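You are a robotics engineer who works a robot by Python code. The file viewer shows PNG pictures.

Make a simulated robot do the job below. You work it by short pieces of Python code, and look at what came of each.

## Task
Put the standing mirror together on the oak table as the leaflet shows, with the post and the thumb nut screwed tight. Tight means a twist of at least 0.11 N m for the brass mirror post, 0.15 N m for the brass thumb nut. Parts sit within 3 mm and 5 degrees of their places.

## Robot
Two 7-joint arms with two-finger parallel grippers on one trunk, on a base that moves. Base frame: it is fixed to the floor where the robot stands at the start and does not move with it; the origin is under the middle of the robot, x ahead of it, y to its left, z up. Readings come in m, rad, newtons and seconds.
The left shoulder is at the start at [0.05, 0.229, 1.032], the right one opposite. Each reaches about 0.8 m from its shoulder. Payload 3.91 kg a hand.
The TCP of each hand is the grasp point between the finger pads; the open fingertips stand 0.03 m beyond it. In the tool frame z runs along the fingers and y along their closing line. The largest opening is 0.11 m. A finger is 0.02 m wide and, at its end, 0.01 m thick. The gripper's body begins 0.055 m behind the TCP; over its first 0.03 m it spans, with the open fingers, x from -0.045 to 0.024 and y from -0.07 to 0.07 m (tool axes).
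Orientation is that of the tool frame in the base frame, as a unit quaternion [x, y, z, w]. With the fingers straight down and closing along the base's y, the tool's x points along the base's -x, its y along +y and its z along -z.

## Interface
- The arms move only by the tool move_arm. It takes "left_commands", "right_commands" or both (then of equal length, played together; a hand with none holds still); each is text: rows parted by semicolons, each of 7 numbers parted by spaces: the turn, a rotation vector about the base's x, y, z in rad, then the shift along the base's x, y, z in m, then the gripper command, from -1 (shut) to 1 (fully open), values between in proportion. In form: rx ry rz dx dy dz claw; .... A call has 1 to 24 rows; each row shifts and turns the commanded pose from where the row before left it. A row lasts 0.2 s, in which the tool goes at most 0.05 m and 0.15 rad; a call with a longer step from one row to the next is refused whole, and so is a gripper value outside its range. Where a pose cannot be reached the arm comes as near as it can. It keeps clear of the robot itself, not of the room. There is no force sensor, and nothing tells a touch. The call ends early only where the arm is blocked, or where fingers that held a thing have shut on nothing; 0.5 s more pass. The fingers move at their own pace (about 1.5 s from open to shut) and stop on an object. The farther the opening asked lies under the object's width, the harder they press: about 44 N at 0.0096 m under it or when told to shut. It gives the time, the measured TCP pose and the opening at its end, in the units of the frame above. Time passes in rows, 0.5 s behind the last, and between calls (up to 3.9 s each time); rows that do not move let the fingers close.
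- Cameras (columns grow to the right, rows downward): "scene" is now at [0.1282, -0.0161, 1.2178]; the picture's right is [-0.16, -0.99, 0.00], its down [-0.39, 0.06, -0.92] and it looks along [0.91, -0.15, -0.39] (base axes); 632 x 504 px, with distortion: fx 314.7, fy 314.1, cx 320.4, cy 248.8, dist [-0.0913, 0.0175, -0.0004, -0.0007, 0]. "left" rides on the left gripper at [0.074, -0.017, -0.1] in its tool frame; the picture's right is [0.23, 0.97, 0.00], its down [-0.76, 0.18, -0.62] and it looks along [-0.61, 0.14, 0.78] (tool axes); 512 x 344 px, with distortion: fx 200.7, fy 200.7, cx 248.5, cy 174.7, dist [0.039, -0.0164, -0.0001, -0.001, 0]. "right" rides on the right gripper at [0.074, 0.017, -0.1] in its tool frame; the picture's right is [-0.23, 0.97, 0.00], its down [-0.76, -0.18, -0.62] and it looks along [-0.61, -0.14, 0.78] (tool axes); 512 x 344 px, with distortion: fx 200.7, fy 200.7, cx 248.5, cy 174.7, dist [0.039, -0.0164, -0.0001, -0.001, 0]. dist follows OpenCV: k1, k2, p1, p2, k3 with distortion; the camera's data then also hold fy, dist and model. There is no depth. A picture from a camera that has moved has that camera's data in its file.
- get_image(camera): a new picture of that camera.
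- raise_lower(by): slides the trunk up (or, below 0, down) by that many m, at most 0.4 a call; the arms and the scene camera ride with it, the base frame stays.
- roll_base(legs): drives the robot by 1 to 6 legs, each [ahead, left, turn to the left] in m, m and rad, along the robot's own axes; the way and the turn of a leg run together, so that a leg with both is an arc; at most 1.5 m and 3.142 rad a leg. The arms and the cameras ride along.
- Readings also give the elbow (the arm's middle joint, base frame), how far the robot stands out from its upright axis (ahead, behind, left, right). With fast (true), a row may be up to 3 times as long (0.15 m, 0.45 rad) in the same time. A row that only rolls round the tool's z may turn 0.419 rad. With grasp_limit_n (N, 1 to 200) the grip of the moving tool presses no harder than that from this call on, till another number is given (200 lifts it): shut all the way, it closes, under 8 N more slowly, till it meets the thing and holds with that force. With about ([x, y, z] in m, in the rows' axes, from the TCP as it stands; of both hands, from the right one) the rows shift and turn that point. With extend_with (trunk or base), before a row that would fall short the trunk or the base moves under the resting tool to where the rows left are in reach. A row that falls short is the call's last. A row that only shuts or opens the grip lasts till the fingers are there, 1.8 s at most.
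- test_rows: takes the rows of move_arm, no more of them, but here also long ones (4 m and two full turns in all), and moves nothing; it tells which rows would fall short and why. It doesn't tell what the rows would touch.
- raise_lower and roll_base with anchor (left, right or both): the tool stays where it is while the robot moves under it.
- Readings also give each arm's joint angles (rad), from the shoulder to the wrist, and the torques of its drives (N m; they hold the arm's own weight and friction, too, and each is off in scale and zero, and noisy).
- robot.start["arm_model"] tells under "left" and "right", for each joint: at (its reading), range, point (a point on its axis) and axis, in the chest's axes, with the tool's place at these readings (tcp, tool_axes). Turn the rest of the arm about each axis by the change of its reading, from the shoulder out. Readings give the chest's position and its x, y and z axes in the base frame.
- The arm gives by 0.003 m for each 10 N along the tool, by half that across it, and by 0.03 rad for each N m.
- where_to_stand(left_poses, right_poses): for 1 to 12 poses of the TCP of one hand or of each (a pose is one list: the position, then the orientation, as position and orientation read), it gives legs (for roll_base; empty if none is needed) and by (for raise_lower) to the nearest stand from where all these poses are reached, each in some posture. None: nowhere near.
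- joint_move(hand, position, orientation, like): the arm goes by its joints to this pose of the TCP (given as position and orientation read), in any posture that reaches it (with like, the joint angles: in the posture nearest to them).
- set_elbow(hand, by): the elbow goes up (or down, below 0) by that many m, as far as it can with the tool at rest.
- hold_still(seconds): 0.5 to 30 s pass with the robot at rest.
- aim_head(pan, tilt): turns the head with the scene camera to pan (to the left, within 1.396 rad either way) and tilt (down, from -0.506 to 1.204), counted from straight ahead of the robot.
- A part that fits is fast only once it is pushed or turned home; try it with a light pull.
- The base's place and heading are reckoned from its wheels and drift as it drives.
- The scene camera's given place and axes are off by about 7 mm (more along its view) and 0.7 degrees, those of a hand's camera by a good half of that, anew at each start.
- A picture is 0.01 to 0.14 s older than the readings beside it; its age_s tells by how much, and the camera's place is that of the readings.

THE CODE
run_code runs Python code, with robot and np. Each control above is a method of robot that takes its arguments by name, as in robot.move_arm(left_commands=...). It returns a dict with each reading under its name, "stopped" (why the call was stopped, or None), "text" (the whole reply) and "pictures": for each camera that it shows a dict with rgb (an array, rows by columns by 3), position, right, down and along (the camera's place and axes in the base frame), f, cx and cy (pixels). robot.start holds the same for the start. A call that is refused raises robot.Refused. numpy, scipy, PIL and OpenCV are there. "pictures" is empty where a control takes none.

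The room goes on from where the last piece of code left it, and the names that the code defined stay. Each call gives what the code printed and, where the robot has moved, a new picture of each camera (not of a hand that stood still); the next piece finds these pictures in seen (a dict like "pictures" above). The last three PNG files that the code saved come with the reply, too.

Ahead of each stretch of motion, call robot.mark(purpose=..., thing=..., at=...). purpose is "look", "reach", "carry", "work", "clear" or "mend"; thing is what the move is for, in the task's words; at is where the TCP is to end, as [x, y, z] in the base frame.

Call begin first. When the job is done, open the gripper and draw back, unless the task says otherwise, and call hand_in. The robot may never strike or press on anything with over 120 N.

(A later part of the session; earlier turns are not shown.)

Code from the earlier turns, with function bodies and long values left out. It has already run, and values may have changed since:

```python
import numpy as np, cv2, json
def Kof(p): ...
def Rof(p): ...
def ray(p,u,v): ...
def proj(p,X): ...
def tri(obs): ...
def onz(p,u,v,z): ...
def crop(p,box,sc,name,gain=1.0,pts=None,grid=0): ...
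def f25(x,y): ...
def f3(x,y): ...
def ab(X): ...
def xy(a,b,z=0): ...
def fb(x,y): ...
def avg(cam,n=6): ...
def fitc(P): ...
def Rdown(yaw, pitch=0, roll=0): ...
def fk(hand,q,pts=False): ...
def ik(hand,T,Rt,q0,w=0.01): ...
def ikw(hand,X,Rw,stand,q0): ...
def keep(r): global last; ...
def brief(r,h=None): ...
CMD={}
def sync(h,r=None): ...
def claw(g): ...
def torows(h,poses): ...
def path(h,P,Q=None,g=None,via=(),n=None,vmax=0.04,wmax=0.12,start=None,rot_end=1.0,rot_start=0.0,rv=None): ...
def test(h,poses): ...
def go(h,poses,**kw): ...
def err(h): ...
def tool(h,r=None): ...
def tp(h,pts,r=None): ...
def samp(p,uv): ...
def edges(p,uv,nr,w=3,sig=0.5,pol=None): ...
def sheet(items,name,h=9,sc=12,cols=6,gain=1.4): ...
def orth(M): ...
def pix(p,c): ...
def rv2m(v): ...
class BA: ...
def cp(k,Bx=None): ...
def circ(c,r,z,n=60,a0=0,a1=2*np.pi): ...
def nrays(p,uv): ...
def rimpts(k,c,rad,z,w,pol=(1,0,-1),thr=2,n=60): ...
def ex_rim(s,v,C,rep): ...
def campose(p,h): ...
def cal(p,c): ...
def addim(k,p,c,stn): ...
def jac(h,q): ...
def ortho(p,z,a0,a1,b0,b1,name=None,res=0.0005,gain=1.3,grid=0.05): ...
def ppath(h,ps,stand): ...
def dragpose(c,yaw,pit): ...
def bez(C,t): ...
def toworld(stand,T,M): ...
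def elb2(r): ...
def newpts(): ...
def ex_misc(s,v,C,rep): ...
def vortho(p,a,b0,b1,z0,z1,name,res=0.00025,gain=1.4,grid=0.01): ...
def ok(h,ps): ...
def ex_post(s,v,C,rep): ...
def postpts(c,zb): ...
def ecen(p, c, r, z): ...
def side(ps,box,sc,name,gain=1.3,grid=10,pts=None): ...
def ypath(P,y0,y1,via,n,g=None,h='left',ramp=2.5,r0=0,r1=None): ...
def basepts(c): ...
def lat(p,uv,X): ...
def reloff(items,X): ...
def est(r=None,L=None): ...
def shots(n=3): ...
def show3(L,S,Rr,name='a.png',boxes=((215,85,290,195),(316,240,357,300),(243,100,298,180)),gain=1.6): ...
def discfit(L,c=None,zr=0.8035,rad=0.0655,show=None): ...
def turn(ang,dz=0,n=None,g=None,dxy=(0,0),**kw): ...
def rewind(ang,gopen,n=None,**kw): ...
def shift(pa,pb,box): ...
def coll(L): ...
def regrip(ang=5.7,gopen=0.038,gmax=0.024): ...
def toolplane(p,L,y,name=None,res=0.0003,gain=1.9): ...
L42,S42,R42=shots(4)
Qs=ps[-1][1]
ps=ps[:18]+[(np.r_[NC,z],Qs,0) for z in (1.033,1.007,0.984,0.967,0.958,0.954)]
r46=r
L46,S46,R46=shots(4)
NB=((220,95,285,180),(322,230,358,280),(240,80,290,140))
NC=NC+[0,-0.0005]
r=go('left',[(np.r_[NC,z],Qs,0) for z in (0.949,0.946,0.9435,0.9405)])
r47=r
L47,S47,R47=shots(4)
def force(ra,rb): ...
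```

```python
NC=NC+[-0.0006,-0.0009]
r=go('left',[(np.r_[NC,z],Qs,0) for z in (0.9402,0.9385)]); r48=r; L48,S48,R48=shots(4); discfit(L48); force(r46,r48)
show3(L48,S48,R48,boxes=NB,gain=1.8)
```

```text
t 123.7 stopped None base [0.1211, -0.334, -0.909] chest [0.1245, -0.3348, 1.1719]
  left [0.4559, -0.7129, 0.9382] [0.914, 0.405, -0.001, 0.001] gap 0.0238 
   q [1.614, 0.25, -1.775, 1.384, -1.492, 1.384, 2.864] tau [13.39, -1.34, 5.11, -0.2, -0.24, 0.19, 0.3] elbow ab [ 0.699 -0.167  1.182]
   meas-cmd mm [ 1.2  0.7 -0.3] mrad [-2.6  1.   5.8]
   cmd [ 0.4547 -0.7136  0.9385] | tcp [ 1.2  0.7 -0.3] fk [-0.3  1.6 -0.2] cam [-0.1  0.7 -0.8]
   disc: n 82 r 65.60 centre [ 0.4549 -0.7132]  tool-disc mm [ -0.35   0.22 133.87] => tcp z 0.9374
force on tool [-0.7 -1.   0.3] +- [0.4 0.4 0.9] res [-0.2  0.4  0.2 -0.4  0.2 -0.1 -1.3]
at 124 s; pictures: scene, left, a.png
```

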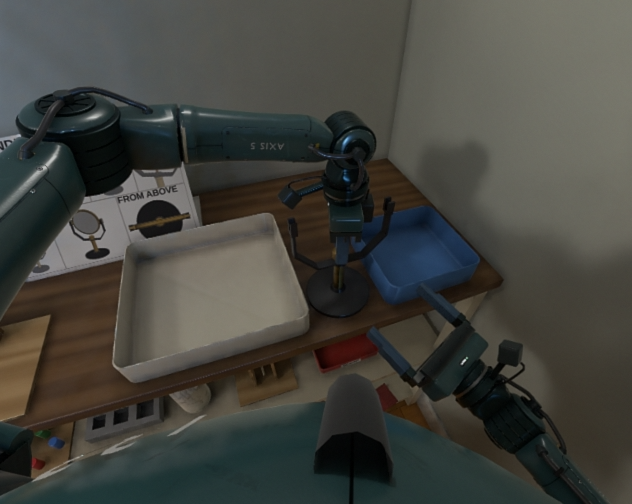

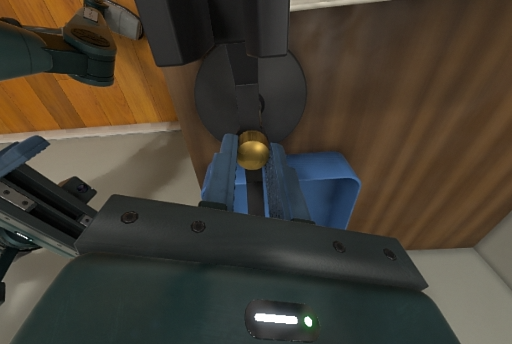

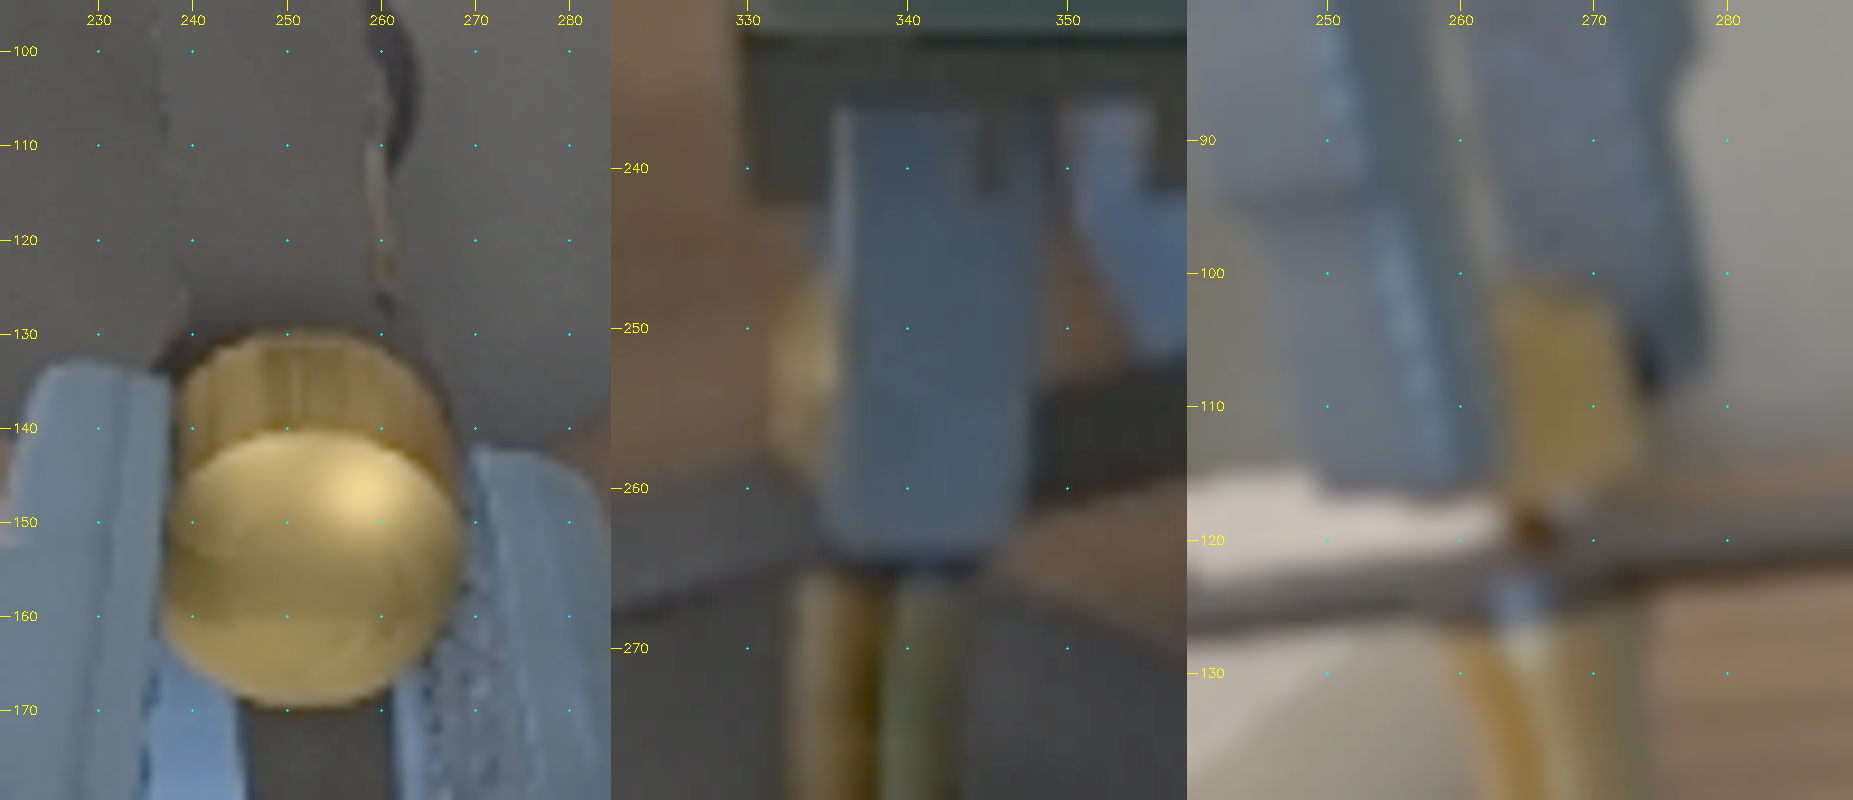

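```python
r=go('left',[(np.r_[NC,z],Qs,0) for z in (0.936,0.9338)]); r49=r; L49,S49,R49=shots(4); discfit(L49); force(r46,r49)
show3(L49,S49,R49,boxes=NB,gain=1.8)
```

```text
t 124.4 stopped None base [0.1211, -0.334, -0.909] chest [0.1244, -0.3348, 1.1719]
  left [0.4543, -0.7119, 0.9342] [0.914, 0.405, -0.001, 0.002] gap 0.0238 
   q [1.607, 0.248, -1.778, 1.382, -1.497, 1.377, 2.866] tau [13.53, -1.12, 5.48, -0.58, -0.12, 0.04, 0.24] elbow ab [ 0.7   -0.166  1.18 ]
   meas-cmd mm [-0.4  1.7  0.4] mrad [-4.5  0.2  5.8]
   cmd [ 0.4547 -0.7136  0.9338] | tcp [-0.4  1.7  0.4] fk [-0.9  1.3  0.5] cam [-1.2  1.6 -0.2]
   disc: n 78 r 65.62 centre [ 0.454  -0.7122]  tool-disc mm [ -0.57   0.04 129.66] => tcp z 0.9332
force on tool [-0.2 -0.6 -0.1] +- [0.4 0.4 0.9] res [-0.  -0.6  0.1  0.6 -0.4  0.2 -0.4]
at 124 s; pictures: scene, left, a.png
```

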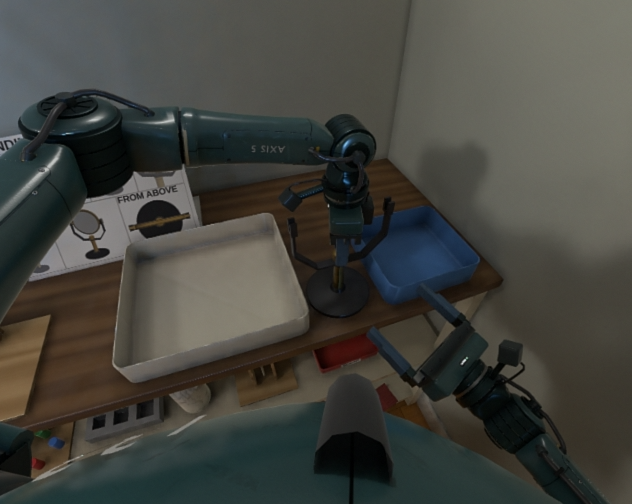

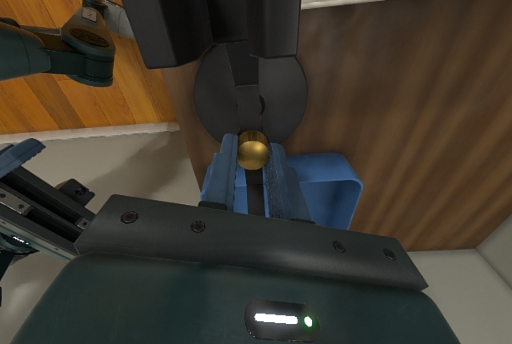

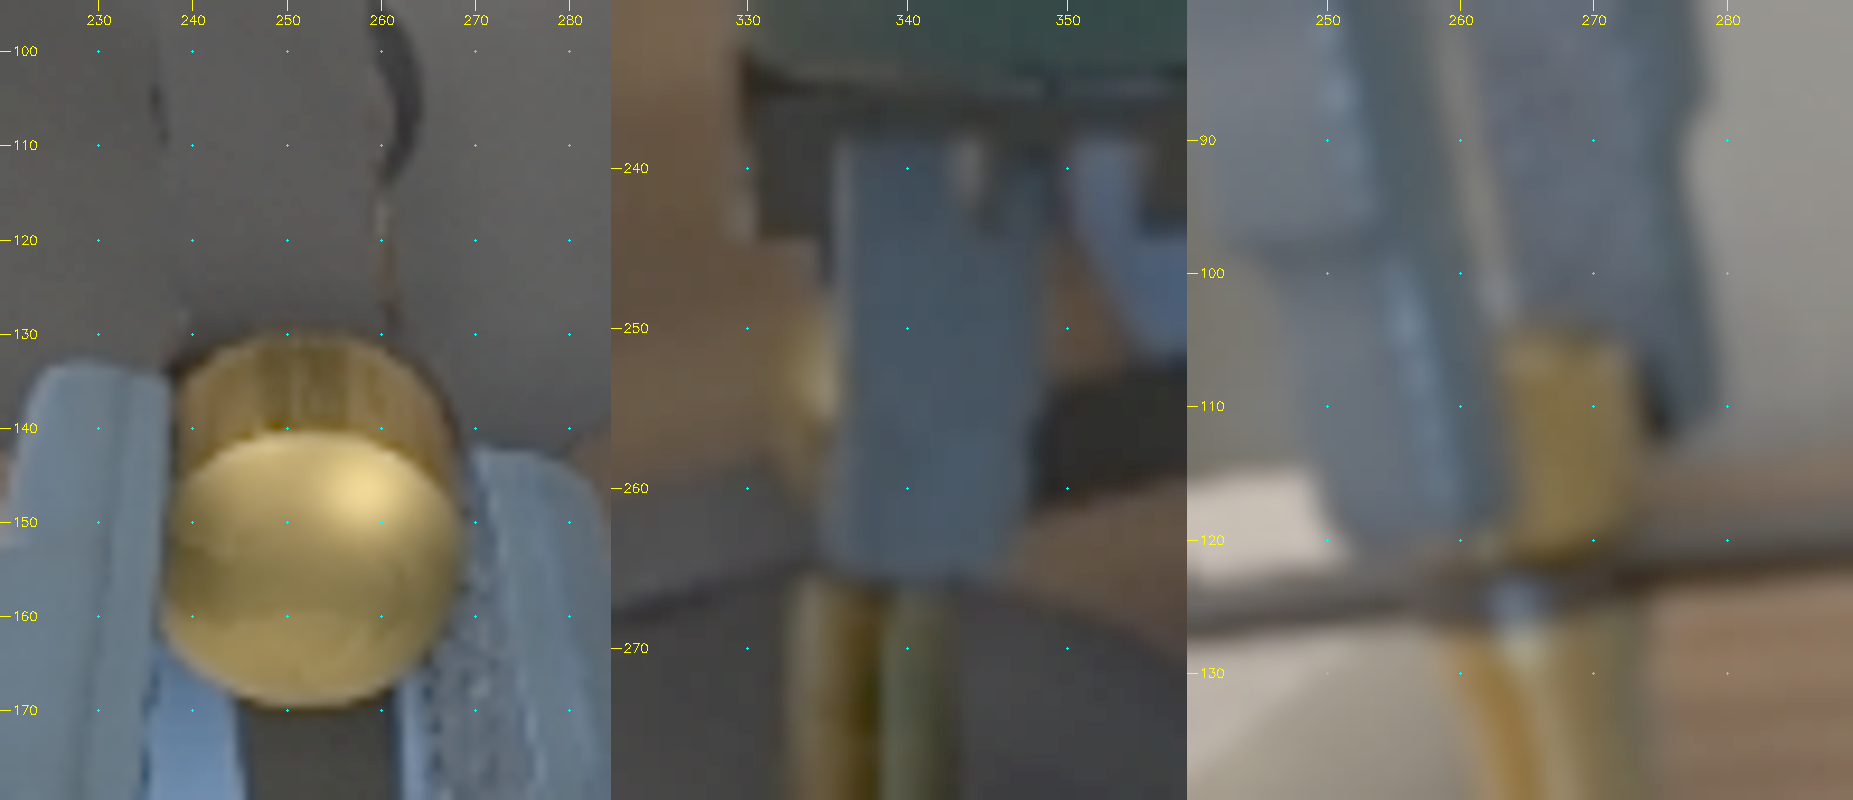

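```python
r=go('left',[(np.r_[NC,0.9315],Qs,0)]); r50=r; L50,S50,R50=shots(4); discfit(L50); force(r46,r50)
show3(L50,S50,R50,boxes=NB,gain=1.8); crop(R50,(140,0,350,135),6,'b.png',1.4,grid=10)
```

```text
t 124.8 stopped None base [0.1211, -0.334, -0.909] chest [0.1243, -0.3344, 1.172]
  left [0.4543, -0.7119, 0.9342] [0.914, 0.405, -0.001, 0.002] gap 0.0237 
   q [1.607, 0.246, -1.778, 1.381, -1.497, 1.377, 2.864] tau [11.46, -1.38, 4.37, -0.23, -0.3, -0.2, 0.25] elbow ab [ 0.7   -0.166  1.18 ]
   meas-cmd mm [-0.4  1.7  2.7] mrad [-4.5  0.2  5.8]
   cmd [ 0.4547 -0.7136  0.9315] | tcp [-0.4  1.7  2.7] fk [-1.5  0.9  3.1] cam [-1.2  1.5  2. ]
   disc: n 79 r 65.56 centre [ 0.454  -0.7122]  tool-disc mm [ -0.6    0.06 129.79] => tcp z 0.9333
force on tool [-0.2  0.7  4.9] +- [0.4 0.4 0.9] res [ 0.1 -0.4 -0.2 -0.3  0.   0.1 -0.6]
at 125 s; pictures: scene, a.png, b.png
```

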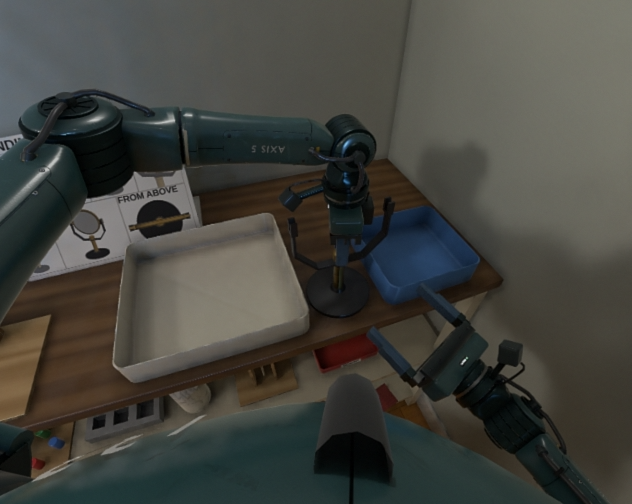

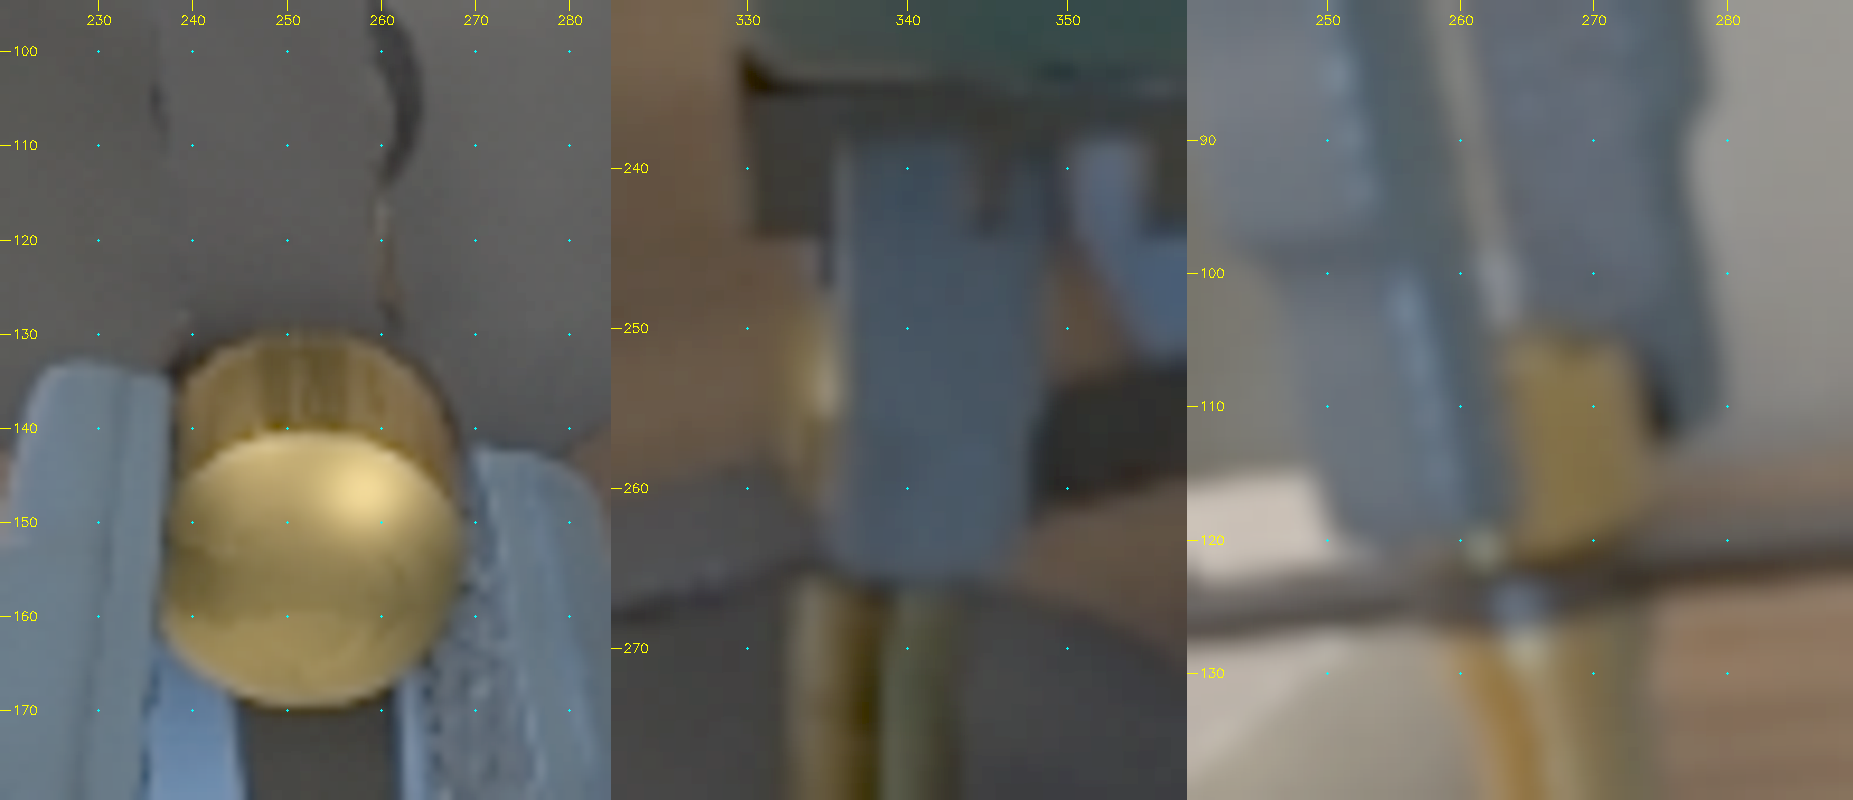

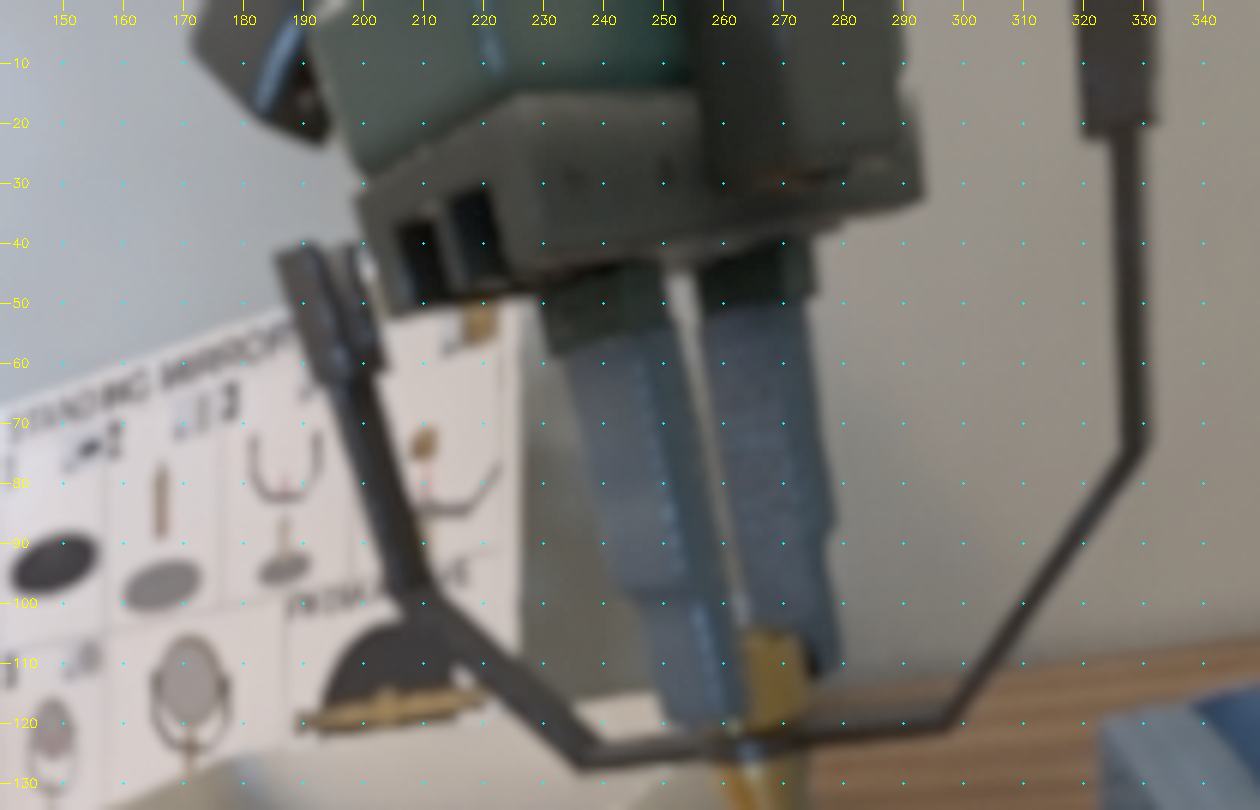

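```python
robot.mark(purpose="work",thing="brass thumb nut",at=[0.4551,-0.7128,0.930])
def yokeshift(Rr): 
    s_=shift(R42,Rr,(300,60,335,112)); print('   yoke shift px',s_.round(2)); return np.abs(s_).max()
r=turn(-2.85,-0.0005,dxy=(0.0005,0.0011)); r51=r; L51,S51,R51=shots(); discfit(L51); force(r46,r51)
if yokeshift(R51)<3 and r['left_joint torques'][6]>0.05:
    r=turn(-2.85,-0.0004,dxy=(-0.0002,-0.0005)); r52=r; L52,S52,R52=shots(); discfit(L52); force(r46,r52); yokeshift(R52)
    show3(L52,S52,R52,boxes=NB,gain=1.8); side([R50,R51,R52],(245,90,285,135),13,'b.png',1.6)
else: show3(L51,S51,R51,boxes=NB,gain=1.8)
```

```text
t 126.8 stopped None base [0.1211, -0.334, -0.909] chest [0.1245, -0.3344, 1.174]
  left [0.4558, -0.7092, 0.9328] [-0.535, 0.845, 0.003, 0.002] gap 0.0237 
   q [1.573, 0.253, -1.735, 1.379, -1.534, 1.417, 0.017] tau [11.89, -2.63, 4.95, 0.11, -0.6, -1.49, 0.22] elbow ab [ 0.701 -0.169  1.173]
   meas-cmd mm [0.6 3.3 1.8] mrad [ 7.2 -0.2  8.9]
   cmd [ 0.4552 -0.7125  0.931 ] | tcp [0.6 3.3 1.8] fk [-0.2  1.9  3.7] cam [2.5 2.7 2.4]
   disc: n 107 r 65.77 centre [ 0.4572 -0.7094]  tool-disc mm [  0.52  -0.03 128.96] => tcp z 0.9325
force on tool [1.2 6.2 6.7] +- [0.4 0.4 0.9] res [-0.4 -0.5  0.5 -1.9  0.3  0.2 -0.1]
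   yoke shift px [0.47 0.38]
t 129.2 stopped None base [0.1211, -0.334, -0.909] chest [0.1243, -0.3344, 1.1712]
  left [0.456, -0.713, 0.9334] [0.759, 0.651, 0.0, 0.002] gap 0.0233 
   q [1.566, 0.251, -1.719, 1.379, -1.55, 1.422, -2.834] tau [11.3, -1.47, 3.79, 0.32, -0.19, -0.09, 0.23] elbow ab [ 0.699 -0.164  1.165]
   meas-cmd mm [1.  0.  2.8] mrad [-3.  -2.6  6.3]
   cmd [ 0.455  -0.713   0.9306] | tcp [1.  0.  2.8] fk [-1.2  0.2  2.9] cam [-0.4 -0.4  2.1]
   disc: n 101 r 65.72 centre [ 0.455  -0.7136]  tool-disc mm [ -0.42  -0.05 128.38] => tcp z 0.9319
force on tool [ 0.  -0.   5.3] +- [0.4 0.4 0.9] res [-0.4 -0.2  0.5 -1.3  0.2  0.1 -0.3]
   yoke shift px [-0.13  0.3 ]
at 129 s; pictures: scene, left, a.png, b.png
```

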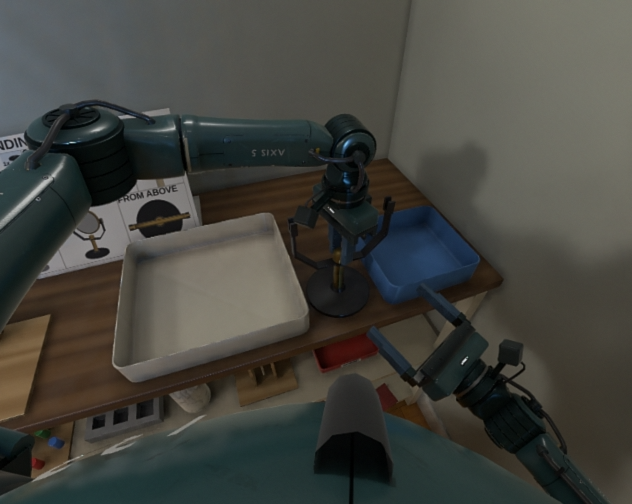

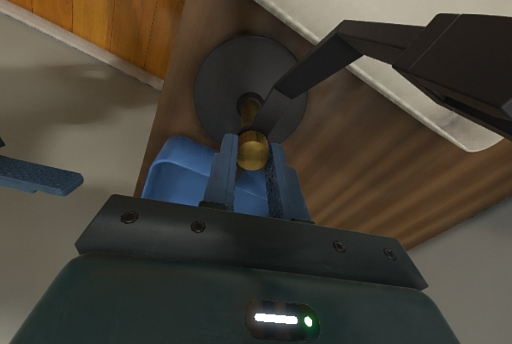

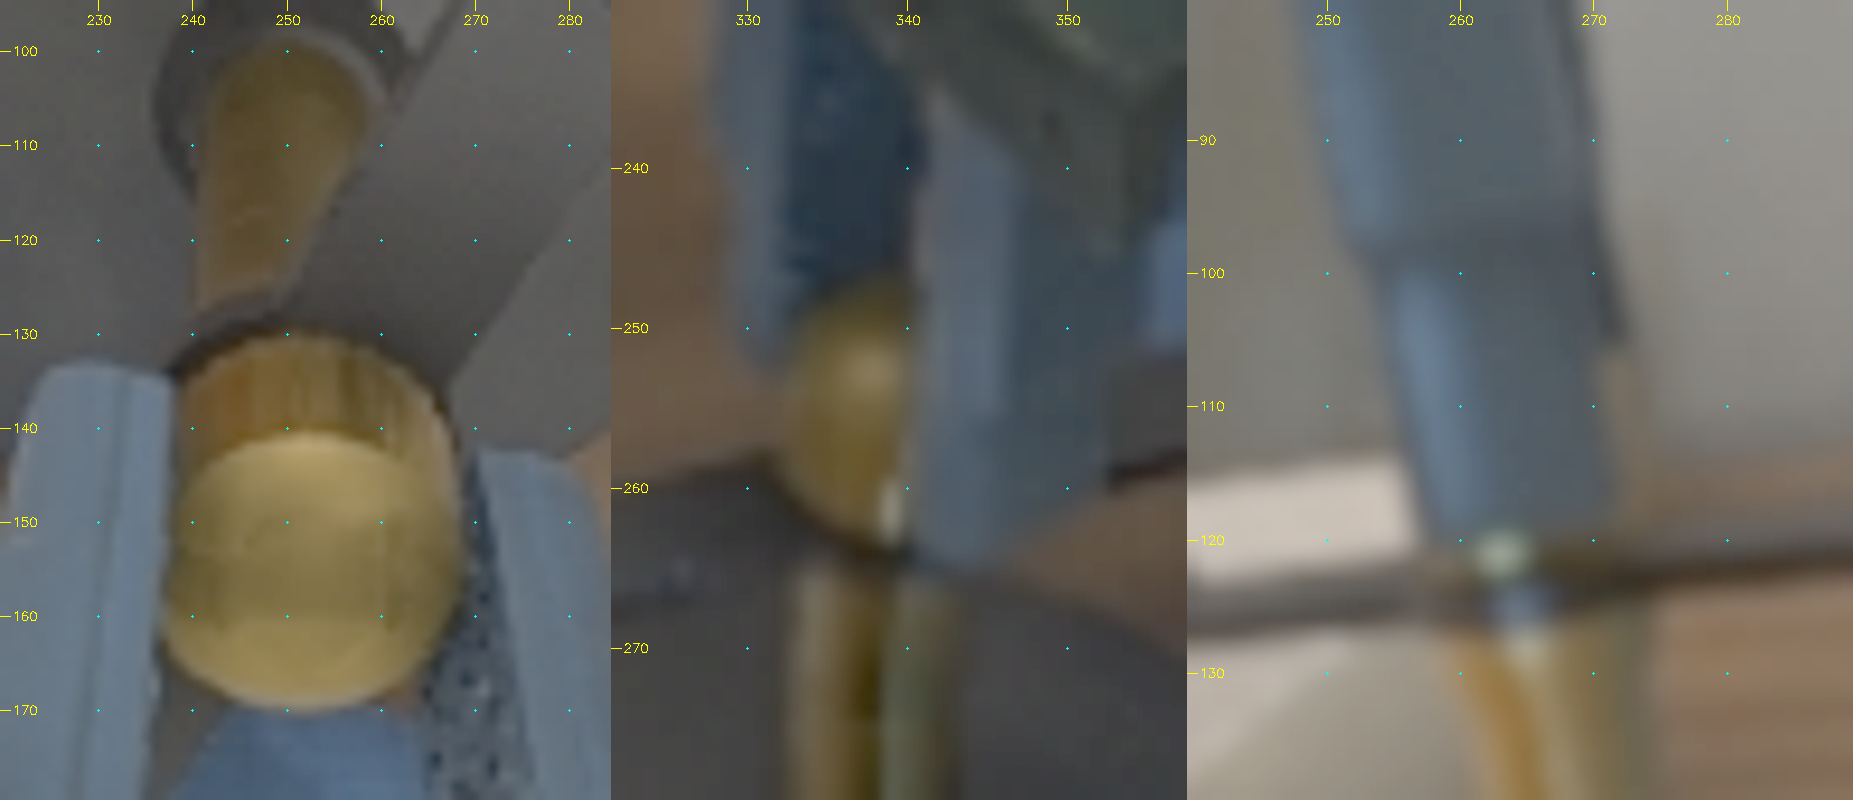

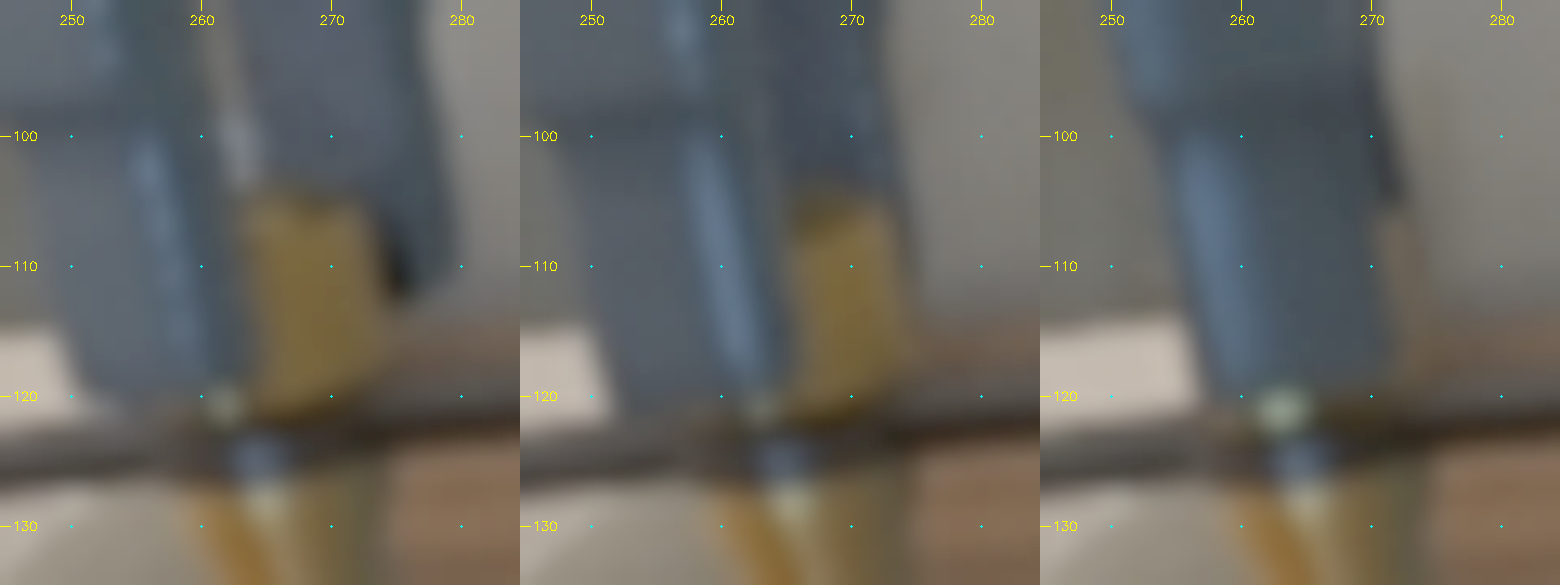

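```python
NC=np.array([0.4551,-0.7119]); HN=[]
def nutregrip(z):
    Q0=CMD['left']['R']; P0=np.r_[NC,z]
    r=go('left',[(P0,Q0,0.038)]); 
    if r['left_finger_gap']<0.032: r=keep(robot.hold_still(seconds=0.5))
    assert r['left_finger_gap']>0.032
    ps=rewind(5.7,0.038)[1:]; ps.append((ps[-1][0],ps[-1][1],0.0))
    r=go('left',ps); assert 0.021<r['left_finger_gap']<0.027
    L_,S_,R_=shots(); discfit(L_); HN.append((r,L_,S_,R_)); assert yokeshift(R_)<3
def nutturn(steps):
    for i,a in enumerate(steps):
        r=turn(-a,-0.00016*a-(0.0006 if i==0 else 0)); L_,S_,R_=shots(); discfit(L_); force(r46,r); HN.append((r,L_,S_,R_))
        if yokeshift(R_)>2 or r['left_joint torques'][6]<0.08 or r['stopped']: return True
    return False
nutregrip(0.9325); done=nutturn([2.85,2.85]); print(done)
show3(*HN[-1][1:],boxes=NB,gain=1.8); side([R52]+[h[3] for h in HN[-3:]],(245,90,285,135),10,'b.png',1.6)
```

```text
t 129.9 stopped None base [0.1211, -0.334, -0.909] chest [0.1246, -0.3348, 1.1711]
  left [0.4558, -0.7112, 0.9319] [0.759, 0.651, 0.0, 0.002] gap 0.0376 
   q [1.566, 0.258, -1.721, 1.388, -1.552, 1.419, -2.831] tau [13.75, -1.03, 5.76, 0.37, -0.07, 0.06, 0.3] elbow ab [ 0.699 -0.163  1.168]
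   meas-cmd mm [ 0.7  0.7 -0.6] mrad [-3.  -2.6  6.3]
t 134.3 stopped None base [0.1211, -0.334, -0.909] chest [0.1255, -0.3352, 1.1715]
  left [0.4554, -0.7115, 0.9321] [0.914, 0.405, -0.001, 0.0] gap 0.0236 
   q [1.611, 0.248, -1.791, 1.384, -1.494, 1.37, 2.866] tau [13.62, -0.62, 5.44, 0.13, -0.18, -0.09, 0.32] elbow ab [ 0.701 -0.166  1.179]
   meas-cmd mm [ 0.3  0.4 -0.4] mrad [-0.8  1.8  5.8]
   cmd [ 0.4551 -0.7119  0.9325] | tcp [ 0.3  0.4 -0.4] fk [-0.3  0.7 -0.8] cam [-0.4  1.2 -1.2]
   disc: n 67 r 65.59 centre [ 0.4542 -0.712 ]  tool-disc mm [  0.4    1.17 127.45] => tcp z 0.9310
   yoke shift px [-0.25  0.16]
t 136.4 stopped None base [0.1211, -0.334, -0.909] chest [0.1233, -0.3357, 1.1727]
  left [0.4558, -0.711, 0.9317] [-0.532, 0.847, 0.001, 0.001] gap 0.0236 
   q [1.571, 0.253, -1.737, 1.381, -1.538, 1.412, 0.014] tau [13.71, -0.9, 5.97, 0.03, -0.22, -0.21, 0.19] elbow ab [ 0.699 -0.165  1.171]
   meas-cmd mm [0.7 0.9 0.3] mrad [ 2.8 -0.6  1.6]
   cmd [ 0.4551 -0.7119  0.9314] | tcp [0.7 0.9 0.3] fk [-0.6  1.3  0. ] cam [ 1.9  0.9 -0.9]
   disc: n 106 r 65.58 centre [ 0.4573 -0.7097]  tool-disc mm [ -0.25  -1.22 126.76] => tcp z 0.9303
force on tool [-0.   0.5 -0.3] +- [0.4 0.4 0.9] res [ 0.2 -1.4 -0.3 -1.  -0.1  0.3  0.3]
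   yoke shift px [-0.28  0.12]
t 138.4 stopped None base [0.1211, -0.334, -0.909] chest [0.1237, -0.3356, 1.1709]
  left [0.4561, -0.7114, 0.9304] [0.76, 0.649, -0.002, 0.002] gap 0.0236 
   q [1.566, 0.258, -1.724, 1.386, -1.548, 1.414, -2.834] tau [11.8, -1.4, 5.0, 0.13, -0.01, -0.01, 0.23] elbow ab [ 0.7   -0.167  1.166]
   meas-cmd mm [ 1.   0.5 -0.6] mrad [-5.6  0.5  2. ]
   cmd [ 0.4551 -0.7119  0.931 ] | tcp [ 1.   0.5 -0.6] fk [-0.4  0.7  0.4] cam [-0.3 -1.1 -0.1]
   disc: n 107 r 65.76 centre [ 0.4551 -0.7145]  tool-disc mm [ -0.24   1.25 126.45] => tcp z 0.9300
force on tool [ 0.5 -0.6  2.9] +- [0.4 0.4 0.9] res [ 0.4 -0.7 -0.7 -0.4  0.   0.1 -0.3]
   yoke shift px [-0.29  0.2 ]
False
at 138 s; pictures: scene, a.png, b.png
```

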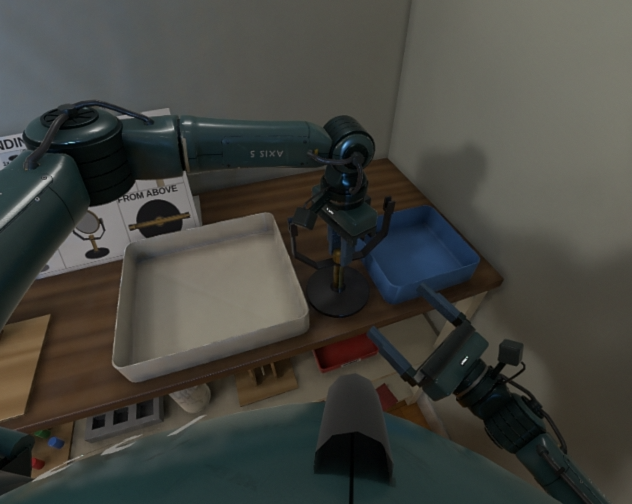

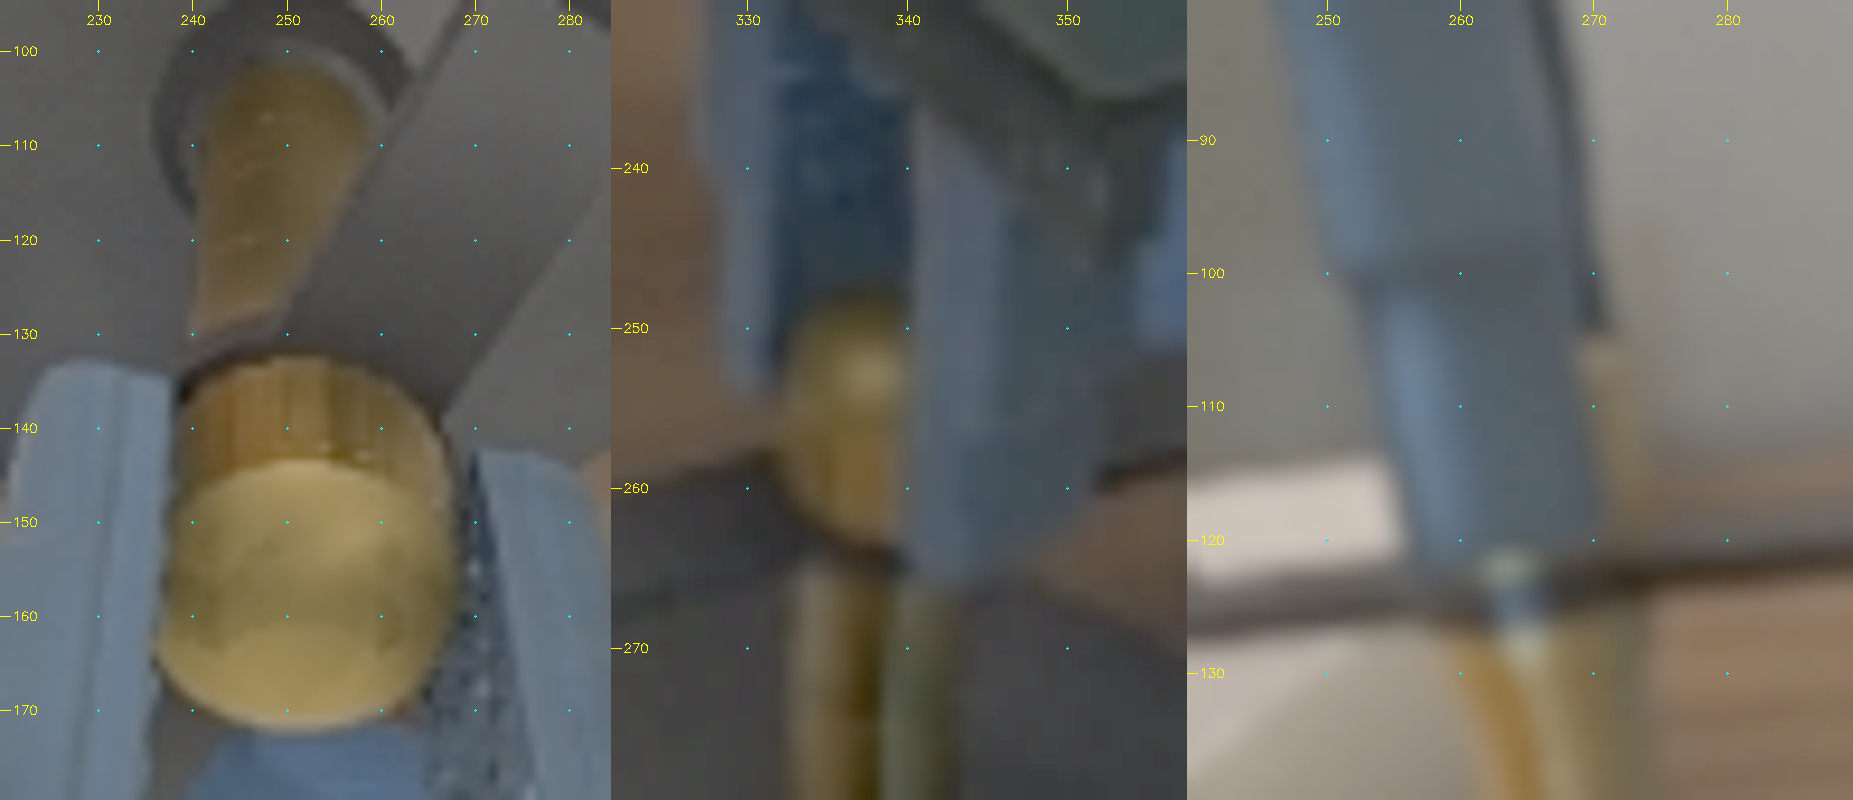

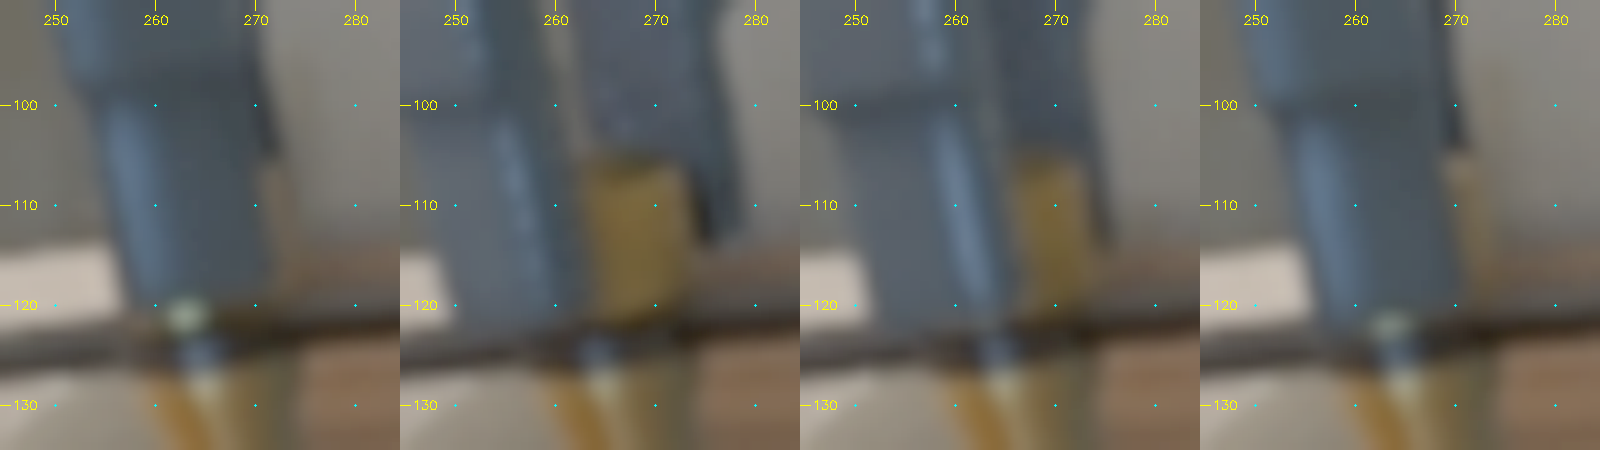

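```python
nutregrip(0.9318); done=nutturn([1.425]*4); print(done)
show3(*HN[-1][1:],boxes=NB,gain=1.8)
```

```text
t 138.9 stopped None base [0.1211, -0.334, -0.909] chest [0.1237, -0.3357, 1.1709]
  left [0.4559, -0.7112, 0.9301] [0.758, 0.652, -0.001, 0.001] gap 0.0379 
   q [1.566, 0.258, -1.724, 1.388, -1.548, 1.414, -2.827] tau [14.06, -0.98, 5.44, 0.47, -0.12, 0.0, 0.26] elbow ab [ 0.7   -0.167  1.166]
   meas-cmd mm [ 0.8  0.7 -1.7] mrad [-2.8  0.2  9.1]
t 143.3 stopped None base [0.1211, -0.334, -0.909] chest [0.1245, -0.3343, 1.1714]
  left [0.4561, -0.7112, 0.9308] [0.914, 0.405, -0.001, -0.001] gap 0.0237 
   q [1.613, 0.246, -1.798, 1.382, -1.487, 1.367, 2.864] tau [13.69, -0.71, 5.47, -0.12, -0.14, -0.03, 0.2] elbow ab [ 0.702 -0.167  1.18 ]
   meas-cmd mm [ 1.   0.7 -1. ] mrad [1.  2.6 5.8]
   cmd [ 0.4551 -0.7119  0.9318] | tcp [ 1.   0.7 -1. ] fk [-0.6  1.2 -1.4] cam [ 0.4  1.5 -1.5]
   disc: n 70 r 65.47 centre [ 0.4547 -0.7118]  tool-disc mm [  0.79   1.45 126.94] => tcp z 0.9304
   yoke shift px [-0.26  0.14]
t 144.6 stopped None base [0.1211, -0.334, -0.909] chest [0.1244, -0.3342, 1.1714]
  left [0.4561, -0.7111, 0.9305] [0.957, -0.29, 0.0, -0.001] gap 0.0237 
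   q [1.587, 0.251, -1.759, 1.381, -1.52, 1.393, 1.443] tau [12.28, -1.24, 4.9, 0.31, -0.2, -0.09, 0.25] elbow ab [ 0.7   -0.166  1.172]
   meas-cmd mm [ 1.   0.8 -0.5] mrad [ 1.9 -0.6  8.1]
   cmd [ 0.4551 -0.7119  0.931 ] | tcp [ 1.   0.8 -0.5] fk [-0.3  0.6 -0.2] cam [0.3 1.4 0.3]
   disc: n 118 r 65.92 centre [ 0.4536 -0.7099]  tool-disc mm [  1.33  -0.4  126.3 ] => tcp z 0.9298
force on tool [ 0.  -0.   2.7] +- [0.4 0.4 0.9] res [ 0.1 -0.7 -0.2 -1.3  0.2  0.1 -0.6]
   yoke shift px [-0.19  0.19]
t 145.7 stopped None base [0.1211, -0.334, -0.909] chest [0.1244, -0.3342, 1.1713]
  left [0.4561, -0.711, 0.9303] [-0.533, 0.846, 0.0, 0.0] gap 0.0237 
   q [1.583, 0.253, -1.754, 1.384, -1.527, 1.396, 0.017] tau [12.28, -1.37, 5.12, -0.1, -0.03, 0.0, 0.22] elbow ab [ 0.699 -0.166  1.171]
   meas-cmd mm [ 1.   0.9 -0.4] mrad [0.  0.  4.4]
   cmd [ 0.4551 -0.7119  0.9307] | tcp [ 1.   0.9 -0.4] fk [-0.3  0.9 -0.4] cam [ 1.3  1.1 -1.3]
   disc: n 105 r 65.38 centre [ 0.4565 -0.7096]  tool-disc mm [ -0.14  -1.3  126.34] => tcp z 0.9298
force on tool [ 0.4 -0.6  2.1] +- [0.4 0.4 0.9] res [ 0.3 -0.6 -0.4  0.  -0.1  0.1 -0.1]
   yoke shift px [-0.28  0.2 ]
t 147.0 stopped None base [0.1211, -0.334, -0.909] chest [0.1244, -0.3342, 1.1713]
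  left [0.4562, -0.7111, 0.9301] [0.15, 0.989, -0.001, 0.0] gap 0.0237 
   q [1.564, 0.257, -1.728, 1.384, -1.548, 1.412, -1.41] tau [11.53, -1.28, 4.94, -0.04, -0.07, -0.13, 0.22] elbow ab [ 0.697 -0.163  1.168]
   meas-cmd mm [ 1.1  0.8 -0.4] mrad [-2.   0.3  4. ]
   cmd [ 0.4551 -0.7119  0.9305] | tcp [ 1.1  0.8 -0.4] fk [-0.3  1.  -0.8] cam [ 1.3  0.6 -0.5]
   disc: n 109 r 65.49 centre [ 0.4577 -0.7115]  tool-disc mm [ -1.26   0.15 126.53] => tcp z 0.9300
force on tool [ 0.5 -0.1  3.7] +- [0.4 0.4 0.9] res [ 0.5 -1.  -0.8 -0.2 -0.1  0.1 -0.1]
   yoke shift px [-0.21  0.19]
t 148.1 stopped None base [0.1211, -0.334, -0.909] chest [0.1242, -0.3341, 1.1713]
  left [0.4562, -0.7112, 0.9299] [0.759, 0.651, -0.001, 0.0] gap 0.0237 
   q [1.552, 0.258, -1.71, 1.382, -1.562, 1.424, -2.834] tau [11.41, -1.63, 4.17, 0.29, -0.23, 0.01, 0.23] elbow ab [ 0.699 -0.164  1.164]
   meas-cmd mm [ 1.1  0.7 -0.4] mrad [-1.3  1.5  6.3]
   cmd [ 0.4551 -0.7119  0.9303] | tcp [ 1.1  0.7 -0.4] fk [-0.   0.7 -0.3] cam [-0.6  1.3 -0.4]
   disc: n 104 r 65.65 centre [ 0.4547 -0.7121]  tool-disc mm [ -0.19   1.32 125.81] => tcp z 0.9293
force on tool [-0.1 -0.3  4.6] +- [0.4 0.4 0.9] res [ 0.   0.4 -0.  -1.3  0.6 -0.1 -0.3]
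   yoke shift px [-0.23  0.25]
False
at 148 s; pictures: scene, a.png
```

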